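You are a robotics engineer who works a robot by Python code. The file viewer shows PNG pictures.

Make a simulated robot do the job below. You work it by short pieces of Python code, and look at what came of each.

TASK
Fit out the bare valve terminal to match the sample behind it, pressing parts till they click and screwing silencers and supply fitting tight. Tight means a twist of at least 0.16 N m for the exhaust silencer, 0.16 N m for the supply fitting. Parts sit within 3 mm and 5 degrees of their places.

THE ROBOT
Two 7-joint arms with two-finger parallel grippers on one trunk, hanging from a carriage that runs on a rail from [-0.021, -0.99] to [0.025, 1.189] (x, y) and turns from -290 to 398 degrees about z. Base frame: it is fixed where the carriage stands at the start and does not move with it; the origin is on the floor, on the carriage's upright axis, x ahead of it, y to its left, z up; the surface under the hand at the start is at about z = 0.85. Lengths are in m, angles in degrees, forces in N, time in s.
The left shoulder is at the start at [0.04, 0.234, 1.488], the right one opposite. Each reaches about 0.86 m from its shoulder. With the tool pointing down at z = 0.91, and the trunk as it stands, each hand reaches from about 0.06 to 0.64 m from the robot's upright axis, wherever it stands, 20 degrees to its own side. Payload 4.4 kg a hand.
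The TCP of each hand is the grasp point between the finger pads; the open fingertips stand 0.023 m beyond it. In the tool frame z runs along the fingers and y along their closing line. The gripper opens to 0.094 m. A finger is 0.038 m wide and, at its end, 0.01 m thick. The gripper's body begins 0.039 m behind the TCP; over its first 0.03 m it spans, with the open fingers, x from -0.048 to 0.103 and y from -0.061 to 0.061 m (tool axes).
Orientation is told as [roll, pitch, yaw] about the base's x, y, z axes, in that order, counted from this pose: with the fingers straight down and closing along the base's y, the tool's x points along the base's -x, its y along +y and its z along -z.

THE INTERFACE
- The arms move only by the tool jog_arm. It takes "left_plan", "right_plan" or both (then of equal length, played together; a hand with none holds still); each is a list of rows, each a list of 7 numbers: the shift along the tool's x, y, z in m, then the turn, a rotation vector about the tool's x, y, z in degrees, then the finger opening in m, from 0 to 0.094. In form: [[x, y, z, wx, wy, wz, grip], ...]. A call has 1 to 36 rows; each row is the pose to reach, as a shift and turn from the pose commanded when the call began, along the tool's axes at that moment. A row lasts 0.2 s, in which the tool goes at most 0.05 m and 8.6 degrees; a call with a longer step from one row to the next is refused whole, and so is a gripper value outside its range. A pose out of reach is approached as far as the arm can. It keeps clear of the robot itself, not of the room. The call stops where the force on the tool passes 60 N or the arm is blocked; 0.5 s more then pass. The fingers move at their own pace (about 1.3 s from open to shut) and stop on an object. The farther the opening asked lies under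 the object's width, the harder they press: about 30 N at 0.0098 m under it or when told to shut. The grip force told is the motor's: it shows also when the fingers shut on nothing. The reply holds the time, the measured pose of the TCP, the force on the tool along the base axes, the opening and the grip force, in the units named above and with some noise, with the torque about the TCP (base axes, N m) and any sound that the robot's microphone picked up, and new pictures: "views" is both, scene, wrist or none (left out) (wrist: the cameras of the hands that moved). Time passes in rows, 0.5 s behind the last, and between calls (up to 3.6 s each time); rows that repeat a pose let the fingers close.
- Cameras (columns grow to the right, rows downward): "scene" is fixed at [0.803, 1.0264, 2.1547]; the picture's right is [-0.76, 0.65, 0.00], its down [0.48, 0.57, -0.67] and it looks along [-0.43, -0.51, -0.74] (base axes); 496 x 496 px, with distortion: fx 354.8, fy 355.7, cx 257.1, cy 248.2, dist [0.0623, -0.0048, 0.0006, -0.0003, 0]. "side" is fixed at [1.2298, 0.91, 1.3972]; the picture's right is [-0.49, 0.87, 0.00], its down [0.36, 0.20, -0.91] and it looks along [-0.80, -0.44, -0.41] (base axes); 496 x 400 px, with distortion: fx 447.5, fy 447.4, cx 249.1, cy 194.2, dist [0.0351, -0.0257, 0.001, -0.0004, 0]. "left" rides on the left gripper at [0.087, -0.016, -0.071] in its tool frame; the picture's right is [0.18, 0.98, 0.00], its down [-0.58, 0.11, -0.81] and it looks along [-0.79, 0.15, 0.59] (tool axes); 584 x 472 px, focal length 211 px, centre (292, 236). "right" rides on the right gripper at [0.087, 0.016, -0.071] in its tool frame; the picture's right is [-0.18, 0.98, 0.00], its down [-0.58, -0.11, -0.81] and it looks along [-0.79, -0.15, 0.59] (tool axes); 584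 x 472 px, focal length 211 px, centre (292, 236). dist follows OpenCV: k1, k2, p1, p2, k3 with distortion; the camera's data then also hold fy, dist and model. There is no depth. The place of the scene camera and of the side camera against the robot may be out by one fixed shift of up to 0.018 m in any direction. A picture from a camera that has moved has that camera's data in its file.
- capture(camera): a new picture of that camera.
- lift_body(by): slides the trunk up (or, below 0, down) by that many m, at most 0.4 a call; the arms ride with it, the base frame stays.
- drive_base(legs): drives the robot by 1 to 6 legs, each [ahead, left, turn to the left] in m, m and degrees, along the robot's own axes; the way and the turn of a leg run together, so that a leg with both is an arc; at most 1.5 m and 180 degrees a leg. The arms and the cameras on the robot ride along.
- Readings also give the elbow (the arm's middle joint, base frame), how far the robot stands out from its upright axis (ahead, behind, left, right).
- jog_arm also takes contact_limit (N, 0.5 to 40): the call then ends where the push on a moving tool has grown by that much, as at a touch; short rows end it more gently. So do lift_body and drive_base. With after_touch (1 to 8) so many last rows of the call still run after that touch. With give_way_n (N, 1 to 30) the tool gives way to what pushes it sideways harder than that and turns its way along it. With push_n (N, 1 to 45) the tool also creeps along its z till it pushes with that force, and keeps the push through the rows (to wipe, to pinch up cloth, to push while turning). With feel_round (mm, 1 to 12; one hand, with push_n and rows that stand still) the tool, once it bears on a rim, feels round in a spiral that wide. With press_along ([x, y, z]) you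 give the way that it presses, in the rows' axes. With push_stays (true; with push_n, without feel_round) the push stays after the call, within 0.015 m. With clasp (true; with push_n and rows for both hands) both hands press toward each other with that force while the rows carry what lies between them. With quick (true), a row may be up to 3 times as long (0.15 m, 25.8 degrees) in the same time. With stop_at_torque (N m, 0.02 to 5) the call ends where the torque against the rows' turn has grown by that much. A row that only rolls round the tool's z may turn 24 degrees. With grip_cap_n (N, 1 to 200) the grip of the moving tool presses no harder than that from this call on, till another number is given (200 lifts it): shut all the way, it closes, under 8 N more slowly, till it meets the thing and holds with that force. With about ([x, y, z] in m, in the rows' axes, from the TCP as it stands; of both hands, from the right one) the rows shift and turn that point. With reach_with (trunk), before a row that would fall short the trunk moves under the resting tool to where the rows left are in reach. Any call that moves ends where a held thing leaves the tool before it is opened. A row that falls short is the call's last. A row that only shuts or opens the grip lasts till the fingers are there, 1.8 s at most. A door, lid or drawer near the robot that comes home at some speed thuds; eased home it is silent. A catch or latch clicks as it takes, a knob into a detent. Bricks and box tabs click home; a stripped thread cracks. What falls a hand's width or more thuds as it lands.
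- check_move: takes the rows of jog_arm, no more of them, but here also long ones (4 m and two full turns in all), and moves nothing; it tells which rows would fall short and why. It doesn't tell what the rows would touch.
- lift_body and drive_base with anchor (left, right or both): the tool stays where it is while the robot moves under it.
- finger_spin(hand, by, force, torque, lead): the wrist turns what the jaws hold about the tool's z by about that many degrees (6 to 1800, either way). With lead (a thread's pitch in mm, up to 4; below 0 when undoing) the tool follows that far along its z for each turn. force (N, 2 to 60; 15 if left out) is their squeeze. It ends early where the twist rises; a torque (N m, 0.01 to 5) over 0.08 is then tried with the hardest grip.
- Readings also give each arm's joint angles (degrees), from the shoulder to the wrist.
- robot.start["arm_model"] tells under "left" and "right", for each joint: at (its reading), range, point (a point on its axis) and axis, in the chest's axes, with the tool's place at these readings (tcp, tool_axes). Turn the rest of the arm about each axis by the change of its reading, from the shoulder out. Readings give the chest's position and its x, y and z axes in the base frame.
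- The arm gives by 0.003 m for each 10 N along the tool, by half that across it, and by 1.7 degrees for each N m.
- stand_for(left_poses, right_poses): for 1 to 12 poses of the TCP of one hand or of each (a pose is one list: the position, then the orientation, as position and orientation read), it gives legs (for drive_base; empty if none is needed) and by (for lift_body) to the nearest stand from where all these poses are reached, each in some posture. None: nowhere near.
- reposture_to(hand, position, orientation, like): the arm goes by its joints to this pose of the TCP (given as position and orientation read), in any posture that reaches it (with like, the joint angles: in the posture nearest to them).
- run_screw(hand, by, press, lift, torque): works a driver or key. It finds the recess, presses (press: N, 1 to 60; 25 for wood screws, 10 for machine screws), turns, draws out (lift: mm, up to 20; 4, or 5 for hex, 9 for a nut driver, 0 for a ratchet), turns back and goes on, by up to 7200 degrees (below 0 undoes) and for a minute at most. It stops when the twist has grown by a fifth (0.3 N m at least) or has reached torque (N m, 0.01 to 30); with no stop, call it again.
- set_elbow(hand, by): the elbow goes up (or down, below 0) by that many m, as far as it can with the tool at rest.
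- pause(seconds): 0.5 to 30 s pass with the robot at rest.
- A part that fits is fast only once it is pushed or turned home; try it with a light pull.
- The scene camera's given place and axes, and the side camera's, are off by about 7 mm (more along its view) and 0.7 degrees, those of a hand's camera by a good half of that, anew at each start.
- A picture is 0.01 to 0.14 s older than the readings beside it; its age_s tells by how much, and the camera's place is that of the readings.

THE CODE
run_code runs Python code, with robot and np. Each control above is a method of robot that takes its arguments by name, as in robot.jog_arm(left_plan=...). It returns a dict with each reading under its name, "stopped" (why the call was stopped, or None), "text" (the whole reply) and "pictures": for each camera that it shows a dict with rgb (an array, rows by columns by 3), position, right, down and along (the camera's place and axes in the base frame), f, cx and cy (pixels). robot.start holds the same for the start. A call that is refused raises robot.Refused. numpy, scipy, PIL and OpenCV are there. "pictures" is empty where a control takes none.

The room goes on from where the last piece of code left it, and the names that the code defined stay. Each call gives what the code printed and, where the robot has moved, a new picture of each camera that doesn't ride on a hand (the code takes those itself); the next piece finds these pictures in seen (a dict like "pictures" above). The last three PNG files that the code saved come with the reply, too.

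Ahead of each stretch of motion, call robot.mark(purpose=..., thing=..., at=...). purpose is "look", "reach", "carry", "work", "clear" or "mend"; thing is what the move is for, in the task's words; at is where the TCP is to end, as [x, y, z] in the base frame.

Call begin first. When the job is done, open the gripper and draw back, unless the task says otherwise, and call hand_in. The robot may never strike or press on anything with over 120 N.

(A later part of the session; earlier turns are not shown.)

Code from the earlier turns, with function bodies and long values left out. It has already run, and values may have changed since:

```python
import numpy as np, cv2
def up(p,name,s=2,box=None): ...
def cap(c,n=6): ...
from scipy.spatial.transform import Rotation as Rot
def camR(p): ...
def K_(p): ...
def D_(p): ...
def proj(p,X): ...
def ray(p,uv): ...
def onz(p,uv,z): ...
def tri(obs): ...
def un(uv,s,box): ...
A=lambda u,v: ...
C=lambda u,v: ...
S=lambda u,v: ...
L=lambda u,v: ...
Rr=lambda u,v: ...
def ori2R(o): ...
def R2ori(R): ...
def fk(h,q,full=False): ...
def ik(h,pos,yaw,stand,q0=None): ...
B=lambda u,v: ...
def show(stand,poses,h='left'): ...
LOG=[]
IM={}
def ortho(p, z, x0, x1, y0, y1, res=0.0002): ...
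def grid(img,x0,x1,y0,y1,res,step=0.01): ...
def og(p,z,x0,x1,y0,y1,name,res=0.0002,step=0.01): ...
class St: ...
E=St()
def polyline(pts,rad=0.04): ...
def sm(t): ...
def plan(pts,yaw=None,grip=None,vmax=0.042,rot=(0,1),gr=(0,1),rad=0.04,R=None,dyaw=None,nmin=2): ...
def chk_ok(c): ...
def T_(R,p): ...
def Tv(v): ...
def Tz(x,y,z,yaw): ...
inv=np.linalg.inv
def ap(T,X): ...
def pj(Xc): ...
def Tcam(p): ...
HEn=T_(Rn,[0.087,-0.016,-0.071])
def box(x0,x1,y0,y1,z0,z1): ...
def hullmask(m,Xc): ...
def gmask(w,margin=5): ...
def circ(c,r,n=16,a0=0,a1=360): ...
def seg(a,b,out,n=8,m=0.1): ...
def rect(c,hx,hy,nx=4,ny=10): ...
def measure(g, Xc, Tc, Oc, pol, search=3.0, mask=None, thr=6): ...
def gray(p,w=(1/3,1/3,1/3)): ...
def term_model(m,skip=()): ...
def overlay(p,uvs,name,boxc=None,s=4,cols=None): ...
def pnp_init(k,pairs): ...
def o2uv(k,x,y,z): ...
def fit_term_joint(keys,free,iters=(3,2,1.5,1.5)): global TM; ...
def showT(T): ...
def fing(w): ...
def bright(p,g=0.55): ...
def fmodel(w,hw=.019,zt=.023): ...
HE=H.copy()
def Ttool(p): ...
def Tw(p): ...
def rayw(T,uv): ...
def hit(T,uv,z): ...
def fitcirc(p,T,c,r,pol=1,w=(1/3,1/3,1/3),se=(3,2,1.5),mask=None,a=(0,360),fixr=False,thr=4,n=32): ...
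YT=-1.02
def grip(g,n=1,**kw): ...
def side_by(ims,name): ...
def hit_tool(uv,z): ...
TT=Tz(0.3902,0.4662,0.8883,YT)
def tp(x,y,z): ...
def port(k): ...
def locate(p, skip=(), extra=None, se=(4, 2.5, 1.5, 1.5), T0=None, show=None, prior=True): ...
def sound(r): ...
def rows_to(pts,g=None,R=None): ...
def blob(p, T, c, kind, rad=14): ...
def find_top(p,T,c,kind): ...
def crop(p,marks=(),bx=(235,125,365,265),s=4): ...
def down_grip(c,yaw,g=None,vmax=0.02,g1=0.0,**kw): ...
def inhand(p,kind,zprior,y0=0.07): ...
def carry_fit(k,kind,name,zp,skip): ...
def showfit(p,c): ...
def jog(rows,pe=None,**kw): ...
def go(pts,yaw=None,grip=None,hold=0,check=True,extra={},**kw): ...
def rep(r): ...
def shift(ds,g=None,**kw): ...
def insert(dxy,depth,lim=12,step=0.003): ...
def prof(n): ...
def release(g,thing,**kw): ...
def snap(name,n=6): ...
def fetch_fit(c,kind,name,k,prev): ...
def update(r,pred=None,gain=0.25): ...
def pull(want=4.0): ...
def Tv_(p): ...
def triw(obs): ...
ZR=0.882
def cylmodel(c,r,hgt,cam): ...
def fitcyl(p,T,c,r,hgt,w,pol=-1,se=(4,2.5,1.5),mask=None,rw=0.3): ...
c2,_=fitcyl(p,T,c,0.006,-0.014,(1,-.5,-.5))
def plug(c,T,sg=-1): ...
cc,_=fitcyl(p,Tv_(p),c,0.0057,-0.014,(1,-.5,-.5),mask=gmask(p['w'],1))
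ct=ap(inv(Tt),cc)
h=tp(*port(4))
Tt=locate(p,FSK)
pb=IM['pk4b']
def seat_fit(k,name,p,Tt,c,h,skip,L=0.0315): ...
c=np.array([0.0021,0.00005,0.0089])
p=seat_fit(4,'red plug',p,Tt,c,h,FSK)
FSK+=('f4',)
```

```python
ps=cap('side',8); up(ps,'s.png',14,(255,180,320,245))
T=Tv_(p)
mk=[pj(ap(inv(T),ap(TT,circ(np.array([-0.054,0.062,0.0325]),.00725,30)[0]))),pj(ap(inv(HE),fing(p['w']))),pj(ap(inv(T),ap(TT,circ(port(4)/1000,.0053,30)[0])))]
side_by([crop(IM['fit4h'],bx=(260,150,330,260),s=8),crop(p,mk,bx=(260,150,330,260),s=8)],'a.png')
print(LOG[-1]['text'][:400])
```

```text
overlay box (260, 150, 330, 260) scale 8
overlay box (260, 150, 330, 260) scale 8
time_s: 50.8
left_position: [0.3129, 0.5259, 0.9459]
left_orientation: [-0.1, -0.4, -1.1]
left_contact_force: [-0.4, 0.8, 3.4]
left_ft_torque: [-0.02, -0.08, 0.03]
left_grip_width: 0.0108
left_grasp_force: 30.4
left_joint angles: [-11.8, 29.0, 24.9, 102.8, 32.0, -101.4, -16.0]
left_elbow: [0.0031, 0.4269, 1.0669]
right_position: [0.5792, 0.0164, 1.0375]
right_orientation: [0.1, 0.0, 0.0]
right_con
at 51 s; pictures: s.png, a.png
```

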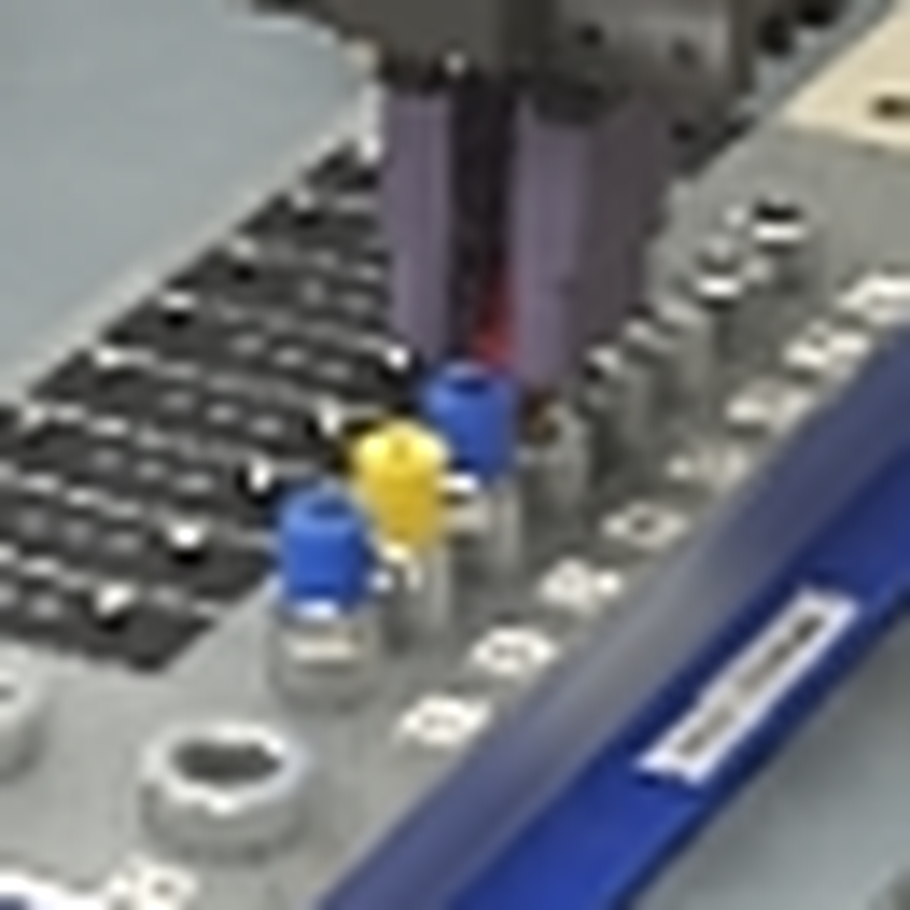

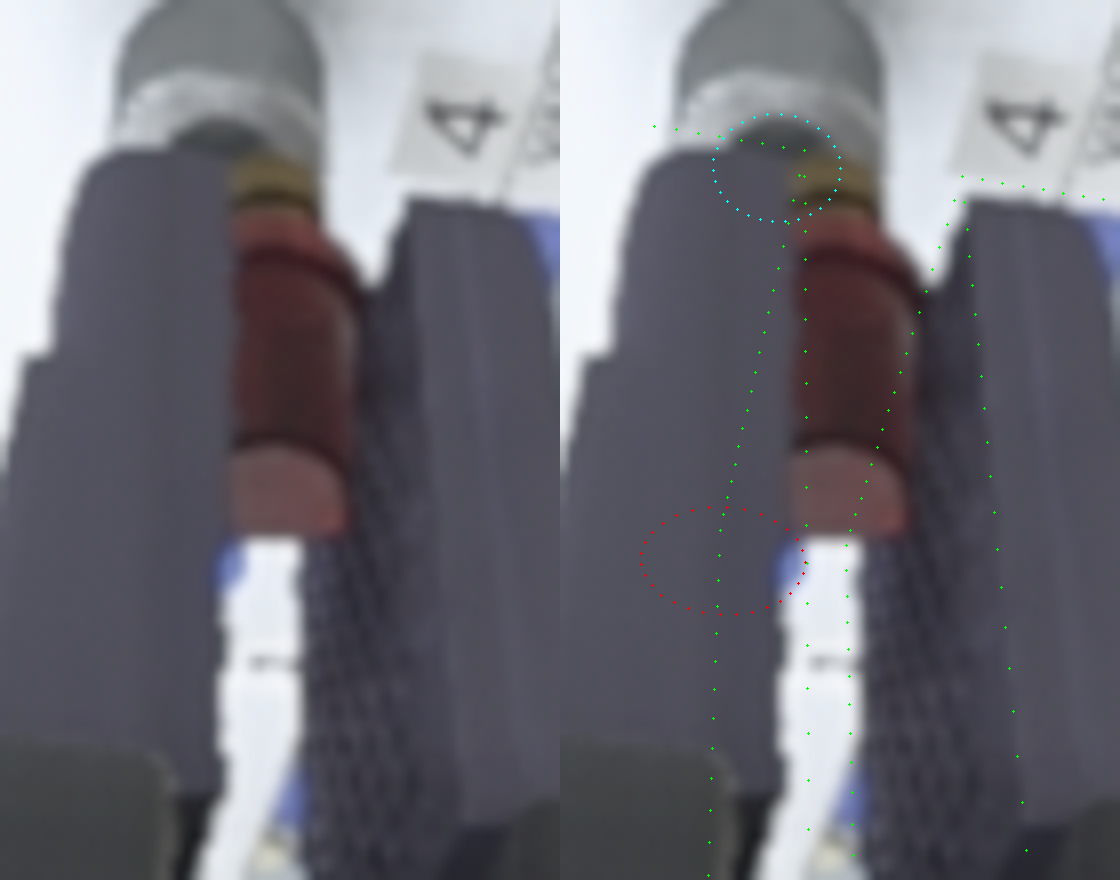

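```python
ims=[]
for k in('fit4h3','fit4i'):
    p=IM[k];T=Tv_(p)
    mk=[pj(ap(inv(T),ap(TT,circ(np.array([-0.054,0.062,0.0325]),.00725,30)[0]))),pj(ap(inv(HE),fing(p['w']))),pj(ap(inv(T),ap(TT,circ(port(4)/1000,.0053,30)[0])))]
    ims.append(crop(p,mk,bx=(260,150,330,260),s=8))
side_by(ims,'a.png')
for k in('fit4h','fit4h2','fit4h3','fit4i'): print(k,np.round(ap(inv(TT),IM[k]['vis'][:3,3])*1000,2),IM[k]['cmd'])
```

```text
overlay box (260, 150, 330, 260) scale 8
overlay box (260, 150, 330, 260) scale 8
fit4h [-80.51  66.22  58.35] [0.3106 0.5302 0.9478]
fit4h2 [-78.94  63.35  57.58] [0.3117 0.5272 0.9451]
fit4h3 [-78.93  62.57  57.24] [0.3116 0.5259 0.9427]
fit4i [-78.55  60.35  57.44] [0.313  0.5258 0.9448]
at 51 s; pictures: a.png
```

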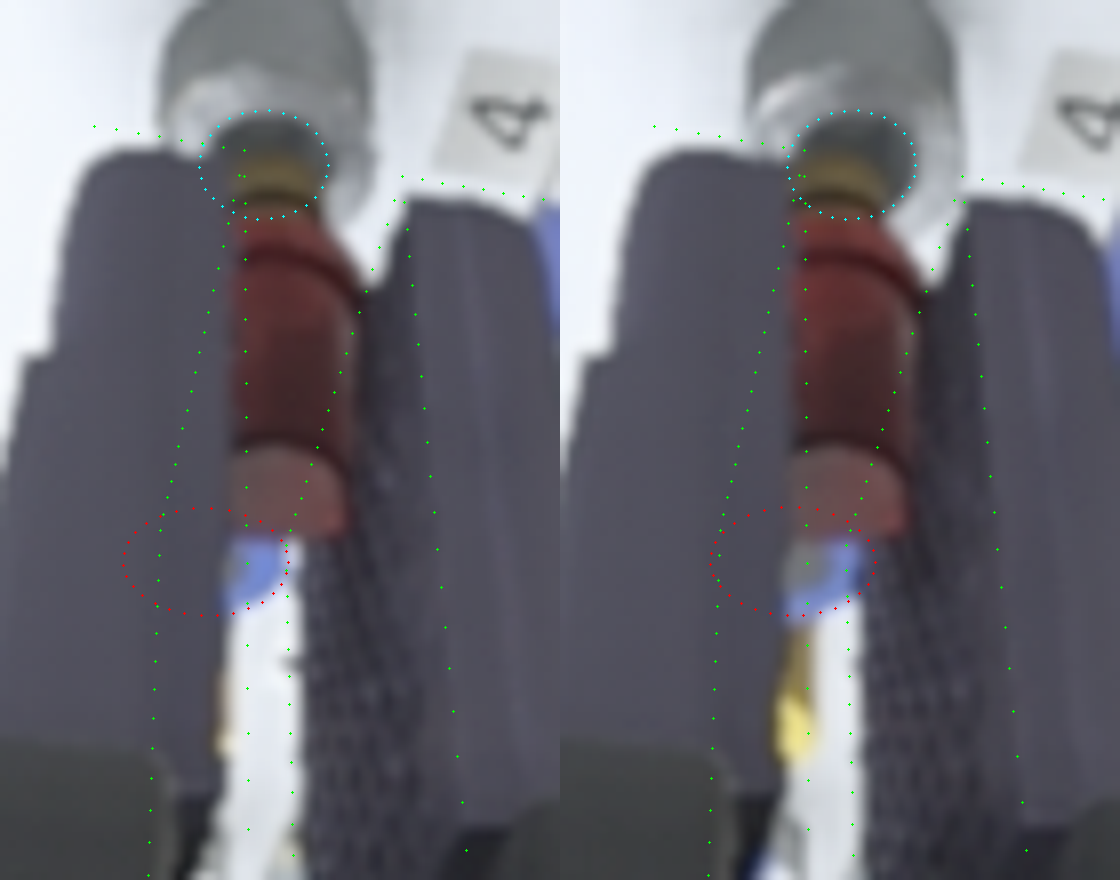

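```python
OM=np.array([0,0.0013,-0.0005]); OC=np.array([0.0006,0.00045,-0.0001])
def update(r,pred=None,gain=0.25):
    m=np.array(r['left_position'])+OM; Fn=np.linalg.norm(r['left_contact_force'])
    if pred is None or r['stopped']: E.p=m-np.array(r['left_contact_force'])/[6000,6000,3000]*(Fn>2.5)
    elif E.contact or Fn>2.5: E.p=np.array(pred)
    elif np.linalg.norm(m-pred)>0.009: E.p=m
    else: E.p=pred+gain*(m-pred)
def snap(name,n=6):
    p=cap('left',n); m=np.array(LOG[-1]['left_position'])+OM; Tc=Tcam(p)@inv(HEn); Tc[:3,3]+=OC
    p['cmd']=E.p.copy(); p['tcp']=(0.7*E.p+1.5*m+1.8*Tc[:3,3])/4; p['R']=Rot.from_matrix([Tc[:3,:3],ori2R(LOG[-1]['left_orientation'])]).mean().as_matrix()
    p['meas']=m; p['w']=LOG[-1]['left_grip_width']; IM[name]=p; return p
FSK=('f1','f2','f3')
E.p=np.array([0.3125,0.5275,0.945])
h=tp(*port(8)); robot.mark(purpose='mend',thing='red plug to port 8 instead',at=[h[0],h[1],0.93])
go([[E.p[0],E.p[1],0.957],[h[0]+0.02,h[1],0.957],[h[0]+0.0021,h[1],0.948]],YT,rad=0.02); p=snap('fit8h'); Tt=locate(p,FSK)
print('cmd',E.p,'tip-hole',(ap(Tt,c+[0,0,.0315])-h)*1000)
side_by([crop(p,plug(c,HE,1),bx=(260,140,330,240),s=8)],'a.png')
```

```text
t 52.0  [0.204, 0.5303, 0.9503] [-0.1, -0.4, -1.1] F [0.2, 0.5, -0.4] T [-0.05, -0.01, 0.03] w 0.0108 gf 29.6 q [-29, 25, 36, 114, 36, -99, -20] elb [-0.1   0.41  1.08]
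   rows 5 meas-target mm [-0.4 -1.2  2.3]
locate n 336 med 0.156 bias -0.33 tcp vis [204.34 531.57 949.8 ] [-0.42 -0.36 -1.2 ] vis-meas [ 0.3 -0.   0. ] vis-cam [ 1.1  0.1 -1.4]
cmd [0.2043 0.5315 0.9485] tip-hole [ 0.1577 -0.1355  8.8261]
overlay box (260, 140, 330, 240) scale 8
at 52 s; pictures: scene, side, a.png
```

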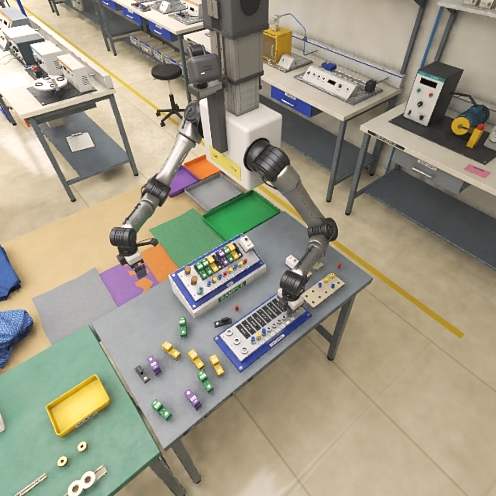

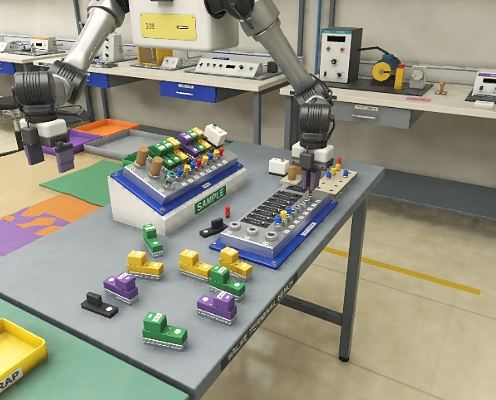

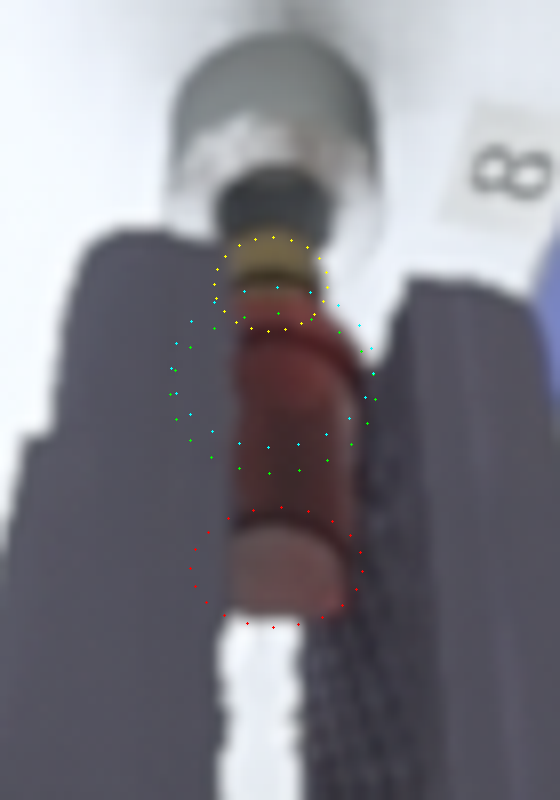

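```python
c=np.array([0.0024,0.00005,0.0088])
p=seat_fit(8,'red plug',p,Tt,c,h,FSK); FSK+=('f8',)
side_by([crop(p,plug(c,HE,1),bx=(260,140,330,240),s=8)],'a.png')
```

```text
tip-hole mm [-0.14 -0.13  8.92]
t 53.6 STOP stopped in row 6 (left hand): the force on the tool changed by as much as was asked; the commanded pose now lies on the row's line, as far along as the tool got [0.2035, 0.5291, 0.9421] [-0.1, -0.4, -1.1] F [0.0, 0.6, -1.1] T [0.0, -0.01, -0.03] w 0.0108 gf 29.3 q [-29, 25, 35, 113, 36, -98, -20] elb [-0.1   0.41  1.08]
    {'stopped in row 6 (left hand)': "the force on the tool changed by as much as was asked; the commanded pose now lies on the row's line, as far along as the tool got"}
locate n 302 med 0.154 bias -0.29 tcp vis [204.67 530.7  943.09] [-0.41 -0.43 -1.2 ] vis-meas [1.2 0.3 1.5] vis-cam [ 0.4  0.8 -1. ]
top in terminal [-188.984    61.1817   45.9674]
Traceback (most recent call last):
  File "code43", line 3, in <module>
    p=seat_fit(8,'red plug',p,Tt,c,h,FSK); FSK+=('f8',)
  File "code39", line 12, in seat_fit
    assert r.get('heard')=='snap'
           ^^^^^^^^^^^^^^^^^^^^^^
AssertionError
at 54 s; pictures: scene, side
```

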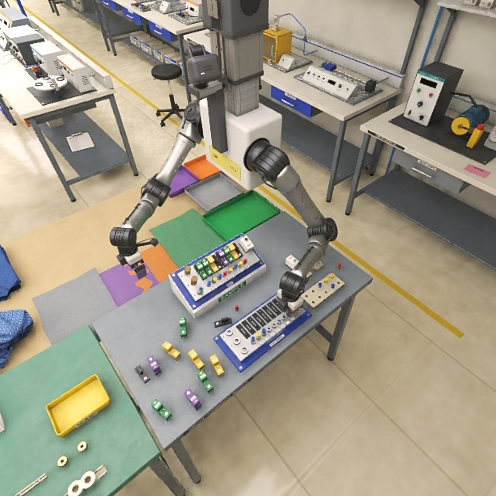

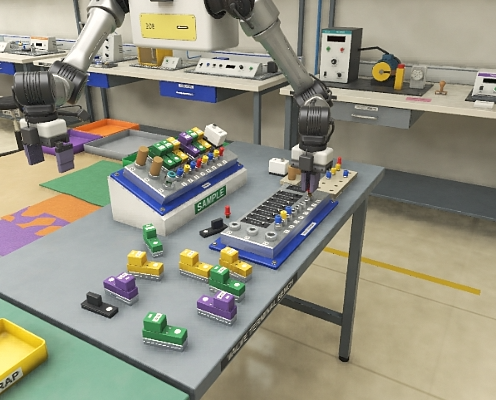

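```python
p=IM['fit8i'];T=Tv_(p)
mk=[pj(ap(inv(T),ap(TT,circ(port(8)/1000,.0053,30)[0])))]+plug(c,HE,1)[-1:]
side_by([crop(p,bx=(272,150,318,200),s=12),crop(p,mk,bx=(272,150,318,200),s=12)],'a.png')
for k in('fit8h','fit4h'):
  for z in(0.0393,0.0403,0.0413): print(k,z,fitcirc(IM[k],HE,[0.0024,0,z],0.0046,1,a=(-40,100),se=(2,1.5,1.5),fixr=True,n=14))
```

```text
overlay box (272, 150, 318, 200) scale 12
overlay box (272, 150, 318, 200) scale 12
fit8h 0.0393 (array([ 0.0025, -0.0003,  0.0393]), np.float64(0.004600001293489801), np.int64(7), np.float64(0.12917738026390863))
fit8h 0.0403 (array([ 0.0018, -0.0001,  0.0403]), np.float64(0.004599999674816675), np.int64(7), np.float64(0.12760953484611826))
fit8h 0.0413 (array([0.0011, 0.    , 0.0413]), np.float64(0.004600000920375089), np.int64(7), np.float64(0.11546009466689477))
fit4h 0.0393 (array([ 0.0031, -0.0005,  0.0393]), np.float64(0.004600024886669746), np.int64(9), np.float64(0.11909995651212335))
fit4h 0.0403 (array([ 0.0024, -0.0003,  0.0403]), np.float64(0.004600011508455056), np.int64(9), np.float64(0.11695247568992392))
fit4h 0.0413 (array([ 0.0017, -0.0001,  0.0413]), np.float64(0.004600003095016802), np.int64(9), np.float64(0.11520208555913683))
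at 54 s; pictures: a.png
```

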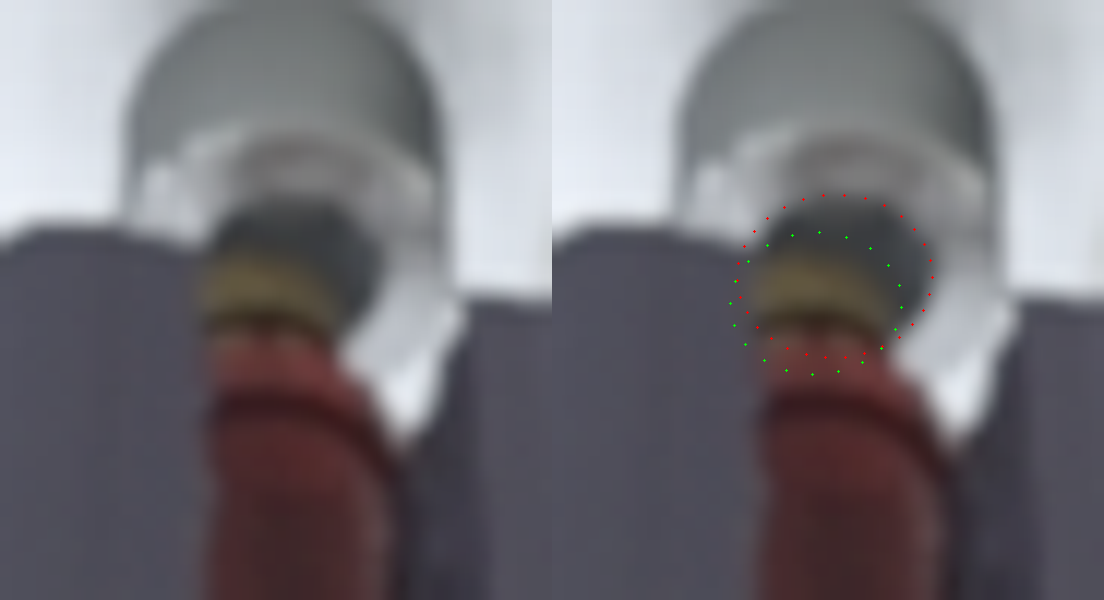

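```python
side_by([crop(IM[k],plug(c,HE,1),bx=(275,155,315,225),s=12) for k in('fit8h','fit8i')],'a.png')
for k in('fit4h','fit8h','fit8i'):
    print(k,fitcirc(IM[k],HE,c,0.00412,-1,(1,0,0),se=(3,1.5,1.5),thr=2,a=(-50,95),fixr=True,n=24))
```

```text
overlay box (275, 155, 315, 225) scale 12
overlay box (275, 155, 315, 225) scale 12
fit4h (array([0.0022, 0.0001, 0.0088]), np.float64(0.004120301099187766), np.int64(24), np.float64(0.2107270482977182))
fit8h (array([0.0022, 0.0001, 0.0088]), np.float64(0.004120298886253954), np.int64(24), np.float64(0.1721859672517352))
fit8i (array([0.0013, 0.0005, 0.0088]), np.float64(0.0041202303098819785), np.int64(24), np.float64(0.15382334973093917))
at 54 s; pictures: a.png
```

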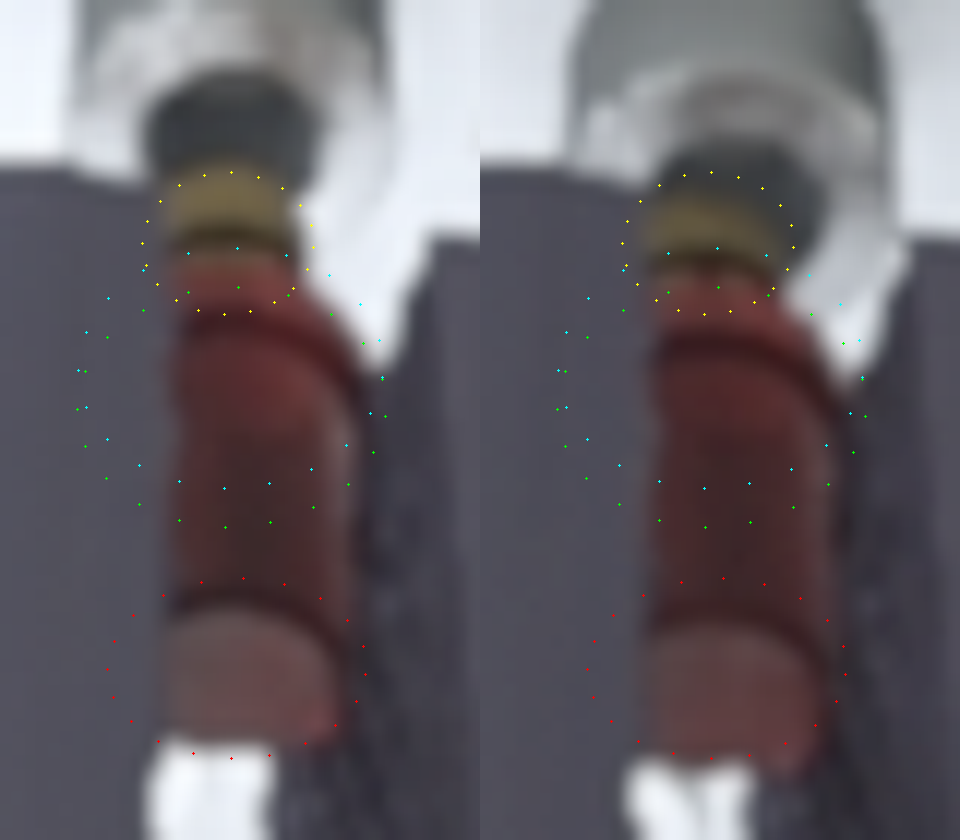

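```python
c=np.array([0.0018,0.0,0.0076]); Tt=IM['fit8i']['vis']; e=h-ap(Tt,c+[0,0,.0315]); print(e*1000)
robot.mark(purpose='work',thing='press red plug into port 8',at=[h[0],h[1],0.929])
d=np.r_[e[:2],-0.0015]; shift([d]); p=snap('fit8j'); Tt=locate(p,FSK+('f8',)); print('tip-hole',(ap(Tt,c+[0,0,.0315])-h)*1000)
def feel(n=10,w=2.5,rows=2):
    r=rep(robot.jog_arm(left_plan=[[0,0,0,0,0,0,E.g]]*rows,push_n=n,feel_round=w)); update(r,None); return r
r=feel(10,2.5); p=snap('fit8k'); Tt=locate(p,FSK+('f8',)); print('top in terminal',ap(inv(TT)@Tt,c)*1000)
side_by([crop(IM[k],plug(c,HE,1),bx=(275,155,315,225),s=12) for k in('fit8j','fit8k')],'a.png')
```

```text
[-0.8258  1.051  -3.4069]
t 54.1  [0.2025, 0.5316, 0.9426] [-0.1, -0.4, -1.1] F [-0.3, -0.6, 0.1] T [0.01, -0.03, 0.02] w 0.0108 gf 30.0 q [-29, 25, 36, 113, 36, -98, -20] elb [-0.1   0.41  1.08]
locate n 305 med 0.146 bias -0.31 tcp vis [202.96 532.12 942.17] [-0.44 -0.43 -1.18] vis-meas [ 0.5 -0.8  0.1] vis-cam [ 0.7 -0.3  0.3]
tip-hole [-0.8892  0.3498  2.4959]
t 57.0 STOP stopped in row 2 (left hand): it sank and bears again, or is held from two sides; the commanded pose is now the measured one [0.2021, 0.5304, 0.932] [-0.2, 1.3, -1.2] F [1.2, 1.5, -1.4] T [0.09, 0.05, -0.04] w 0.0108 gf 30.2 q [-29, 25, 34, 111, 35, -97, -20] elb [-0.1   0.41  1.09]
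    {'left_mean force': [-1.74, -0.81, 5.23], 'the left tool went since the first touch': [0.0005, -0.0005, -0.01], 'heard': 'snap', 'stopped in row 2 (left hand)': 'it sank and bears again, or is held from two sides; the commanded pose is now the measured one'}
locate n 262 med 0.143 bias -0.3 tcp vis [203.13 531.7  930.99] [-0.47  1.18 -1.36] vis-meas [ 1.   0.  -0.5] vis-cam [1.5 0.3 0.7]
top in terminal [-190.1612   62.1136   35.1272]
overlay box (275, 155, 315, 225) scale 12
overlay box (275, 155, 315, 225) scale 12
at 57 s; pictures: scene, side, a.png
```

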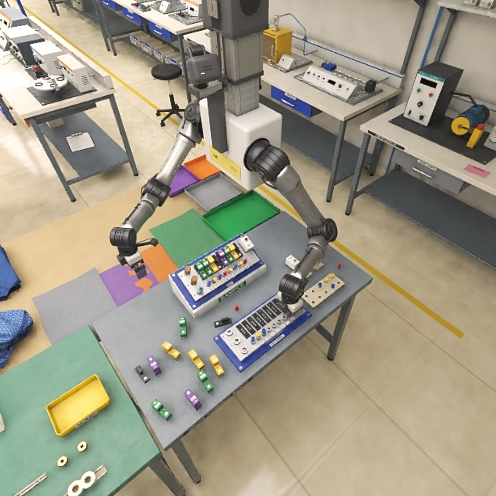

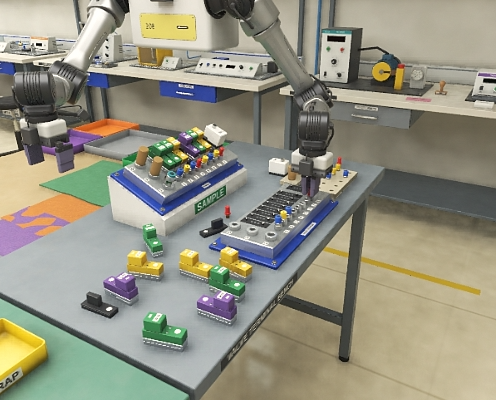

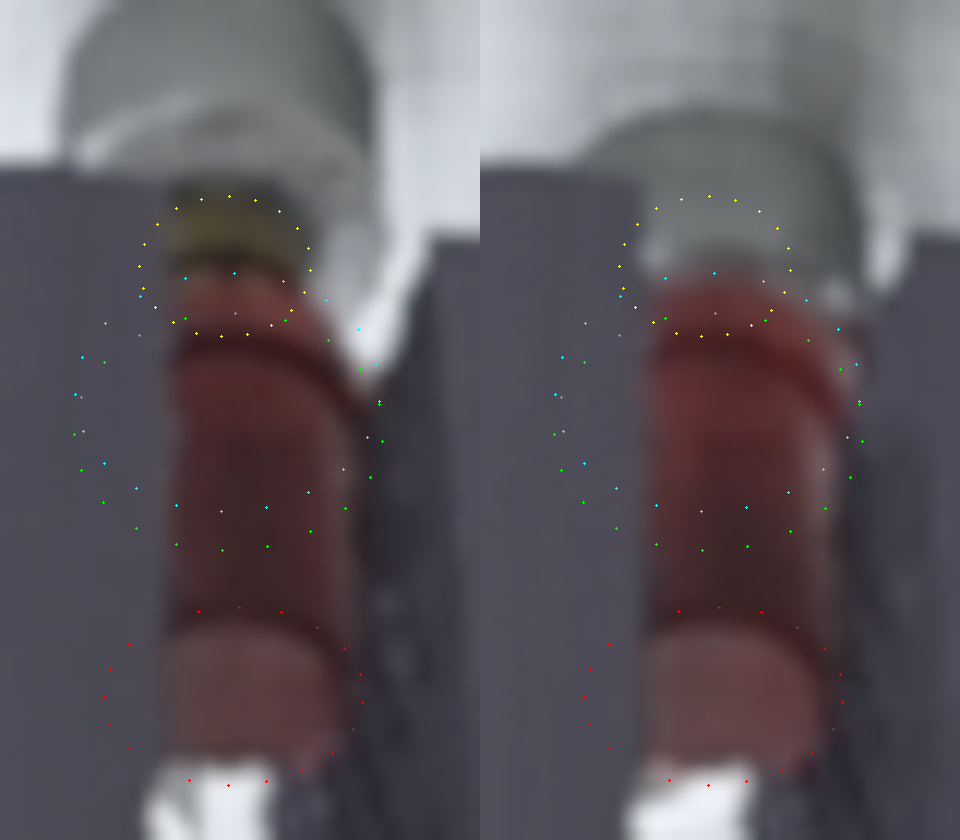

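```python
FSK+=('f8',)
E.R=ori2R(LOG[-1]['left_orientation']); E.p=Tt[:3,3].copy(); LOG[-1]['left_mean force']=[0,0,0]
r=pull(4.0)
U=lambda k,u,v,s=2.6:(Tv_(IM[k]),un((u,v),s,(0,0)))
print('blue corner',triw([U('s2',337,727),U('s1',272,541),U('s0',273,330,2)]))
print('block corner',triw([U('s2',287,766),U('s1',190,570),U('s0',203,338,2)]))
print('wedge corner',triw([U('s2',360,710),U('s1',304,535),U('s0',296,326,2)]))
print('supply top',triw([U('s2',201,826),U('s1',42,608),U('s0',163,331,2)]))
print('f1 top',triw([U('s2',121,781),U('s0',99,241,2)]))
```

```text
t 57.7  [0.2021, 0.5304, 0.932] [-0.2, 1.3, -1.2] F [2.2, 2.5, -4.9] T [0.09, -0.02, 0.02] w 0.0108 gf 30.1 q [-29, 25, 34, 111, 35, -97, -20] elb [-0.1   0.41  1.09]
   pull 1.4 mm, rose 0.0, held True
blue corner (array([481.1 , 269.98, 910.28]), [array([-0. , -0.5]), array([-0.7,  1.2]), array([ 0.6, -0.4])])
block corner (array([470.92, 252.07, 942.36]), [array([-5.4, -0.2]), array([-5.2,  1.9]), array([9.8, 0.8])])
wedge corner (array([486.79, 277.27, 895.88]), [array([0.7, 0.2]), array([ 0.5, -0.6]), array([-1.1,  0. ])])
supply top (array([430.21, 259.9 , 989.1 ]), [array([-0.4,  0.5]), array([-0.5, -1.3]), array([0.7, 0.7])])
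f1 top (array([381.24, 253.6 , 983.7 ]), [array([ 0., -0.]), array([-0., -0.])])
at 58 s; pictures: scene, side
```

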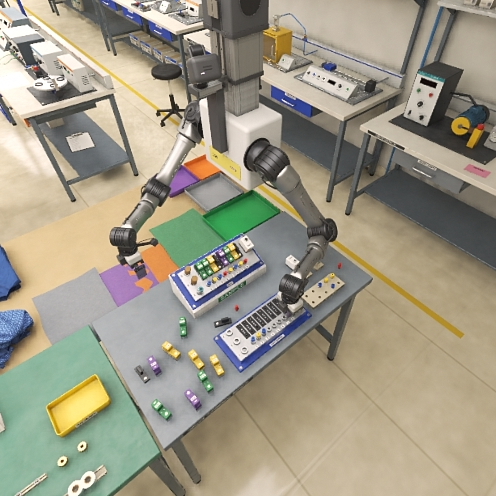

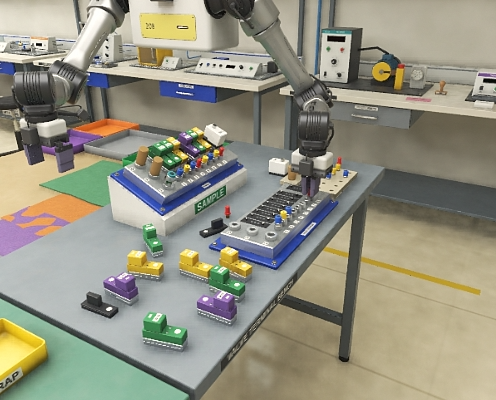

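```python
c=np.array([0.3340,0.3558,ZR])
release(0.024,'red plug in port 8')
robot.mark(purpose='reach',thing='red plug for port 4',at=[c[0]-0.0045,c[1],0.891])
go([[E.p[0],E.p[1],0.958],[c[0]-0.0045,c[1],0.958],[c[0]-0.0045,c[1],0.919]],YT,rad=0.03,hold=1); p=snap('pk4d')
Tt=locate(p,FSK,show='b.png'); T=Tv_(p)
c2,_=fitcyl(p,T,c,0.0057,-0.014,(1,-.5,-.5),mask=gmask(p['w'],1)); print(E.p)
side_by([crop(p,plug(c2,T),bx=(260,130,330,210),s=9)],'a.png')
```

```text
t 58.9  [0.2022, 0.5304, 0.932] [-0.3, 1.3, -1.2] F [0.6, 0.4, 0.0] T [0.01, 0.0, 0.02] w 0.0246 gf 0.2 q [-29, 25, 34, 111, 35, -97, -20] elb [-0.1   0.41  1.08]
    {'left_mean force': [0.4, 0.07, 0.21]}
t 61.3  [0.3287, 0.3542, 0.9187] [-0.1, 0.0, -1.2] F [-0.6, -0.2, 0.3] T [-0.02, -0.01, -0.01] w 0.0246 gf 0.1 q [-11, 23, 3, 114, 23, -102, 6] elb [0.01 0.38 1.04]
   rows 11 meas-target mm [-0.8 -1.6 -0.3]
locate n 275 med 0.186 bias -0.15 tcp vis [330.1  354.97 918.43] [-0.35 -0.31 -1.34] vis-meas [ 1.4 -0.5  0.2] vis-cam [ 1.8  1.  -0.6]
overlay box (363, 17, 584, 277) scale 4
cyl [334.86 353.51 882.  ] r 5.39 33 0.09
[0.3293 0.3557 0.9188]
overlay box (260, 130, 330, 210) scale 9
at 61 s; pictures: scene, side, b.png, a.png
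```

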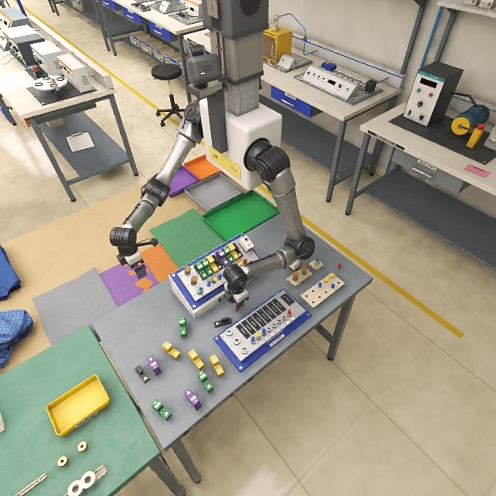

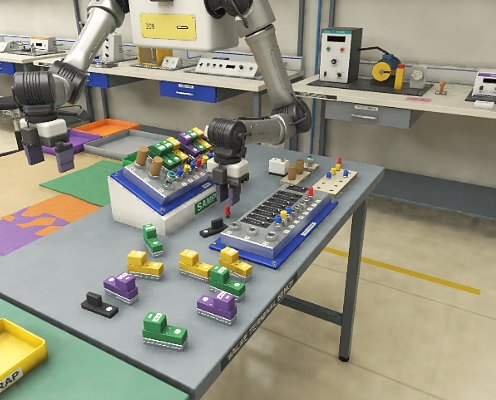

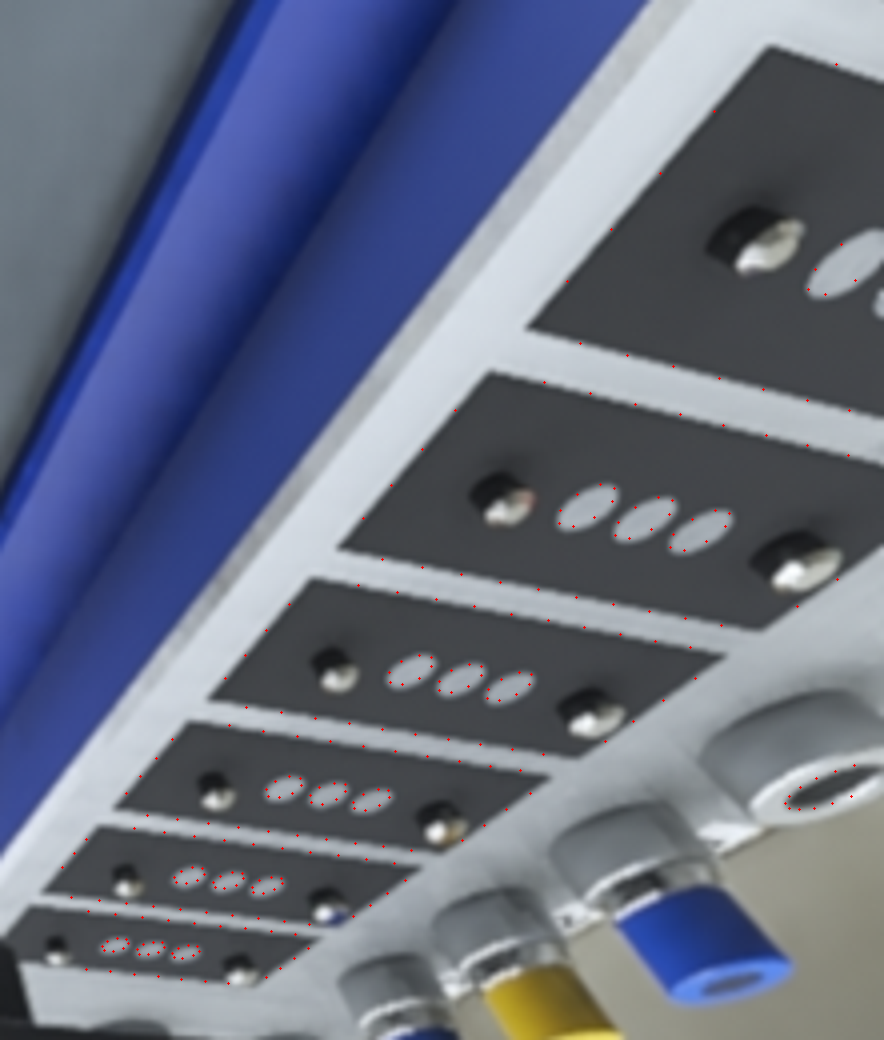

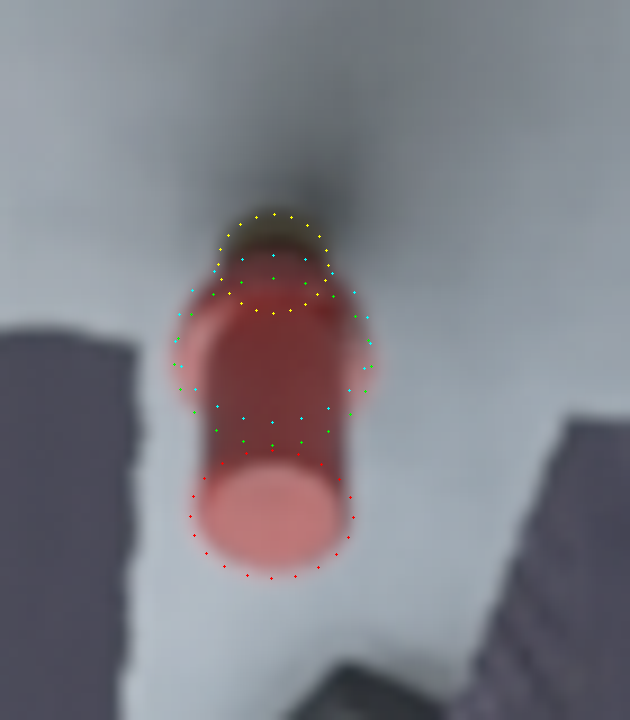

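```python
E.p=0.4*E.p+0.6*Tt[:3,3]; c=c2
go([[c[0]-0.0048,c[1],0.8912]],YT,vmax=0.012); p=snap('pk4e'); Tt=locate(p,FSK); cc,_=fitcyl(p,Tv_(p),c,0.0056,-0.014,(1,-.5,-.5),mask=gmask(p['w'],1))
ct=ap(inv(Tt),cc); print('in tool',ct*1000)
if abs(ct[1])<0.0012 and ct[0]<-0.003:
    r=grip(0.0); p=snap('pk4f')
    print(fitcirc(p,HE,ct*[1,0,1],0.00412,-1,(1,0,0),se=(3,1.5,1.5),thr=2,a=(-50,95),fixr=True,n=24))
side_by([crop(IM['pk4e'],plug(ct,HE,1),bx=(260,150,330,240),s=8),crop(p,plug(ct*[1,0,1],HE,1),bx=(260,150,330,240),s=8)],'a.png')
```

```text
t 62.4  [0.3301, 0.352, 0.8914] [-0.1, 0.0, -1.2] F [0.0, -0.5, 0.3] T [0.0, 0.0, -0.03] w 0.0246 gf 0.2 q [-11, 22, 1, 109, 22, -97, 5] elb [0.   0.37 1.04]
   rows 4 meas-target mm [ 0.  -1.5  0.2]
locate n 191 med 0.228 bias 0.02 tcp vis [330.29 353.56 891.56] [-0.72 -0.61 -1.8 ] vis-meas [0.2 0.3 0.7] vis-cam [ 0.4  0.  -0.2]
cyl [334.8  353.96 882.  ] r 5.31 34 0.14
in tool [-4.4008  0.6659  9.6034]
t 63.4  [0.3302, 0.352, 0.8915] [-0.1, -0.1, -1.2] F [-0.3, 0.3, -0.6] T [0.01, -0.02, -0.01] w 0.0105 gf 30.0 q [-11, 22, 1, 109, 22, -97, 5] elb [0.   0.37 1.04]
    {'left_mean force': [0.22, 0.07, 0.15]}
(array([-0.0035,  0.0004,  0.0096]), np.float64(0.004120251136432275), np.int64(24), np.float64(0.18228928995640348))
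overlay box (260, 150, 330, 240) scale 8
overlay box (260, 150, 330, 240) scale 8
at 63 s; pictures: scene, side, a.png
```

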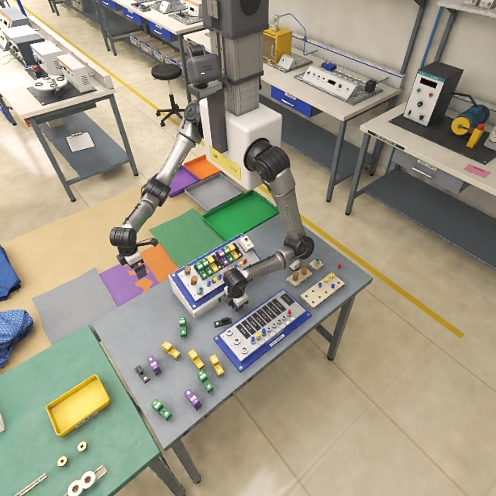

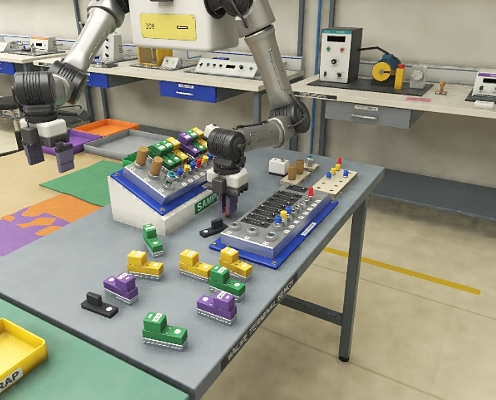

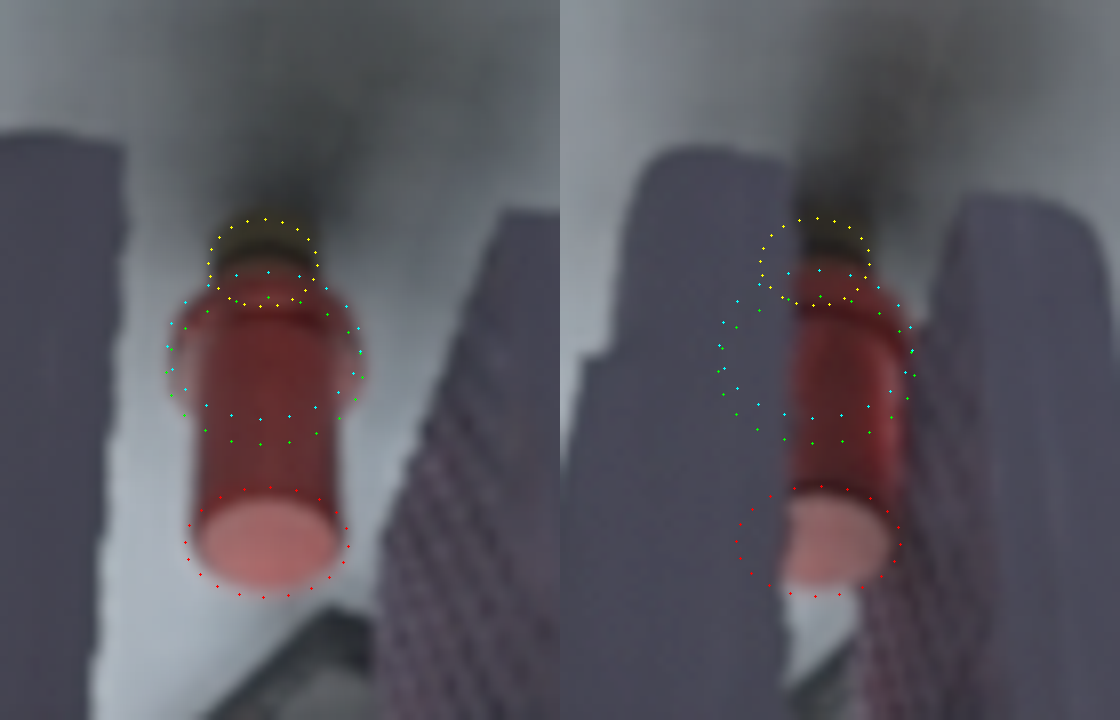

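```python
c=np.array([-0.0028,0.00005,0.009])
h=tp(*port(4)); robot.mark(purpose='carry',thing='red plug to port 4',at=[h[0],h[1],0.93])
go([[E.p[0],E.p[1],0.957],[h[0]-0.003,h[1]-0.01,0.957],[h[0]+c[0],h[1],0.949]],YT,rad=0.03,hold=1); p=snap('fit4k'); Tt=locate(p,FSK)
print('cmd',E.p,'tip-hole',(ap(Tt,c+[0,0,.0315])-h)*1000)
print(fitcirc(p,HE,c,0.00412,-1,(1,0,0),se=(3,1.5,1.5),thr=2,a=(-50,95),fixr=True,n=24))
print(fitcirc(p,HE,c+[0,0,.0315],0.0046,1,a=(-30,100),se=(2,1.5,1.5),fixr=True,n=14))
side_by([crop(p,plug(c,HE,1),bx=(270,150,320,235),s=10)],'a.png')
```

```text
t 65.7  [0.3069, 0.5278, 0.9493] [-0.1, -0.1, -1.2] F [-0.8, -0.3, -0.7] T [-0.03, -0.01, 0.03] w 0.0105 gf 29.9 q [-16, 35, 21, 104, 38, -98, -10] elb [-0.01  0.46  1.09]
   rows 10 meas-target mm [-0.6 -1.8  0.3]
locate n 340 med 0.165 bias -0.34 tcp vis [307.47 529.83 948.99] [-0.16 -0.15 -1.3 ] vis-meas [0.6 0.7 0.2] vis-cam [ 0.7  0.9 -0.4]
cmd [0.3074 0.5295 0.9489] tip-hole [0.0584 0.1214 7.9326]
(array([-0.003 ,  0.0002,  0.009 ]), np.float64(0.004120216401225109), np.int64(24), np.float64(0.168388468255672))
(array([-0.0029, -0.0001,  0.0405]), np.float64(0.004600019476314798), np.int64(8), np.float64(0.11303917306517845))
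overlay box (270, 150, 320, 235) scale 10
at 66 s; pictures: scene, side, a.png
```

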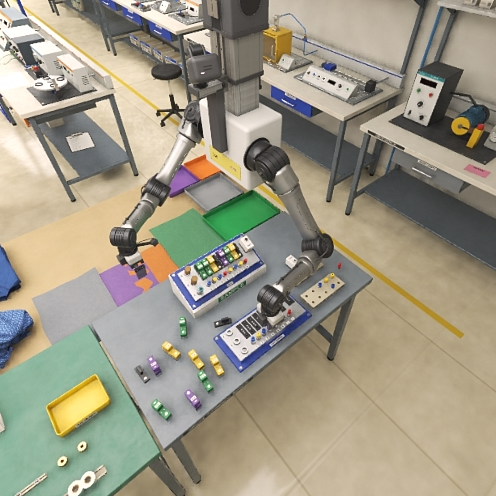

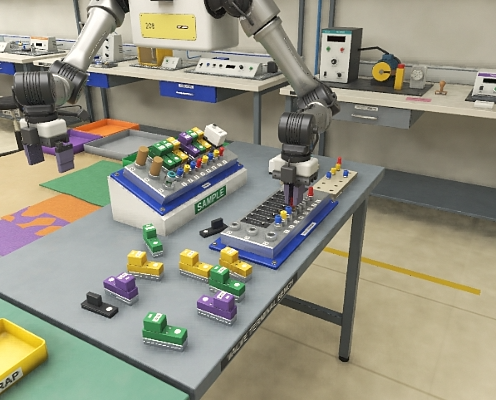

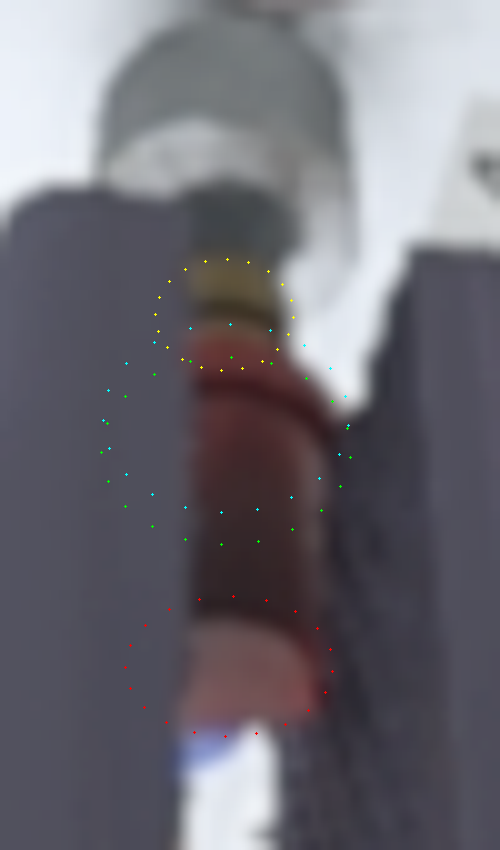

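```python
def feel(n=10,w=2.5,rows=2):
    r=rep(robot.jog_arm(left_plan=[[0,0,0,0,0,0,E.g]]*rows,push_n=n,feel_round=w)); update(r,None); E.R=ori2R(r['left_orientation']); r['left_mean force']=r['left_contact_force']; return r
def seat_fit(k,name,p,Tt,c,h,skip,L=0.0315):
    robot.mark(purpose='work',thing='press %s into port %d'%(name,k),at=[h[0],h[1],0.929])
    tip=ap(Tt,c+[0,0,L]); e=h-tip; print('tip-hole mm',np.round(-e*1000,2))
    for it,gain in enumerate((0.7,1.0)):
        if np.hypot(*e[:2])<(0.0007,0.0013)[it]: break
        d=np.r_[e[:2]*gain,e[2]+(0.003,0.0025)[it]]; v0=Tt[:3,3].copy(); r=shift([d*[0.7,0.7,0.5],d]); p=snap('fit%dh%d'%(k,it+2)); Tt=locate(p,skip+('f%d'%k,)); tip=ap(Tt,c+[0,0,L]); e=h-tip
        print('tip-hole mm',np.round(-e*1000,2),'cmd',np.round(d*1000,1),'act',np.round((Tt[:3,3]-v0)*1000,1))
        assert r['left_contact_force'][2]<2.2
    assert np.hypot(*e[:2])<0.0015
    r=insert(e[:2]*0.8,-e[2]+0.0105+0.0025,lim=10)
    if r.get('heard')!='snap': r=feel(10,2.5)
    p=snap('fit%di'%k); Tt=locate(p,skip+('f%d'%k,)); print('top in terminal',ap(inv(TT)@Tt,c)*1000)
    assert r.get('heard')=='snap'
    r=pull(4.0); assert 'heard' not in r; return p
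p=seat_fit(4,'red plug',p,Tt,c,h,FSK); FSK+=('f4',)
side_by([crop(p,plug(c,HE,1),bx=(270,150,320,235),s=8)],'a.png')
```

```text
tip-hole mm [0.06 0.12 7.93]
t 67.2 STOP stopped in row 5 (left hand): the force on the tool changed by as much as was asked; the commanded pose now lies on the row's line, as far along as the tool got [0.3065, 0.5279, 0.9437] [-0.1, 0.0, -1.2] F [-1.0, 0.1, 1.6] T [-0.01, -0.01, 0.03] w 0.0105 gf 29.9 q [-16, 35, 21, 103, 38, -97, -10] elb [-0.01  0.45  1.09]
    {'stopped in row 5 (left hand)': "the force on the tool changed by as much as was asked; the commanded pose now lies on the row's line, as far along as the tool got"}
t 69.9 STOP stopped in row 2 (left hand): it sank and bears again, or is held from two sides; the commanded pose is now the measured one [0.3057, 0.5285, 0.9329] [0.0, -0.1, -1.2] F [2.0, 3.3, -1.4] T [-0.01, 0.01, 0.0] w 0.0105 gf 29.9 q [-16, 34, 20, 102, 37, -95, -11] elb [-0.01  0.45  1.09]
    {'left_mean force': [-2.4, -1.17, 5.65], 'the left tool went since the first touch': [-0.001, -0.0002, -0.0101], 'heard': 'snap', 'stopped in row 2 (left hand)': 'it sank and bears again, or is held from two sides; the commanded pose is now the measured one'}
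locate n 342 med 0.177 bias -0.3 tcp vis [305.69 529.65 932.61] [-0.09 -0.14 -1.28] vis-meas [-0.  -0.1  0.2] vis-cam [ 0.9  0.8 -0.9]
top in terminal [-82.7999  61.9597  35.3166]
t 70.6  [0.3057, 0.5285, 0.9329] [0.0, -0.1, -1.2] F [3.7, 3.3, -7.0] T [0.05, -0.03, 0.01] w 0.0105 gf 29.7 q [-16, 34, 20, 102, 37, -95, -11] elb [-0.01  0.45  1.09]
   pull 1.4 mm, rose 0.0, held True
overlay box (270, 150, 320, 235) scale 8
at 71 s; pictures: scene, side, a.png
```

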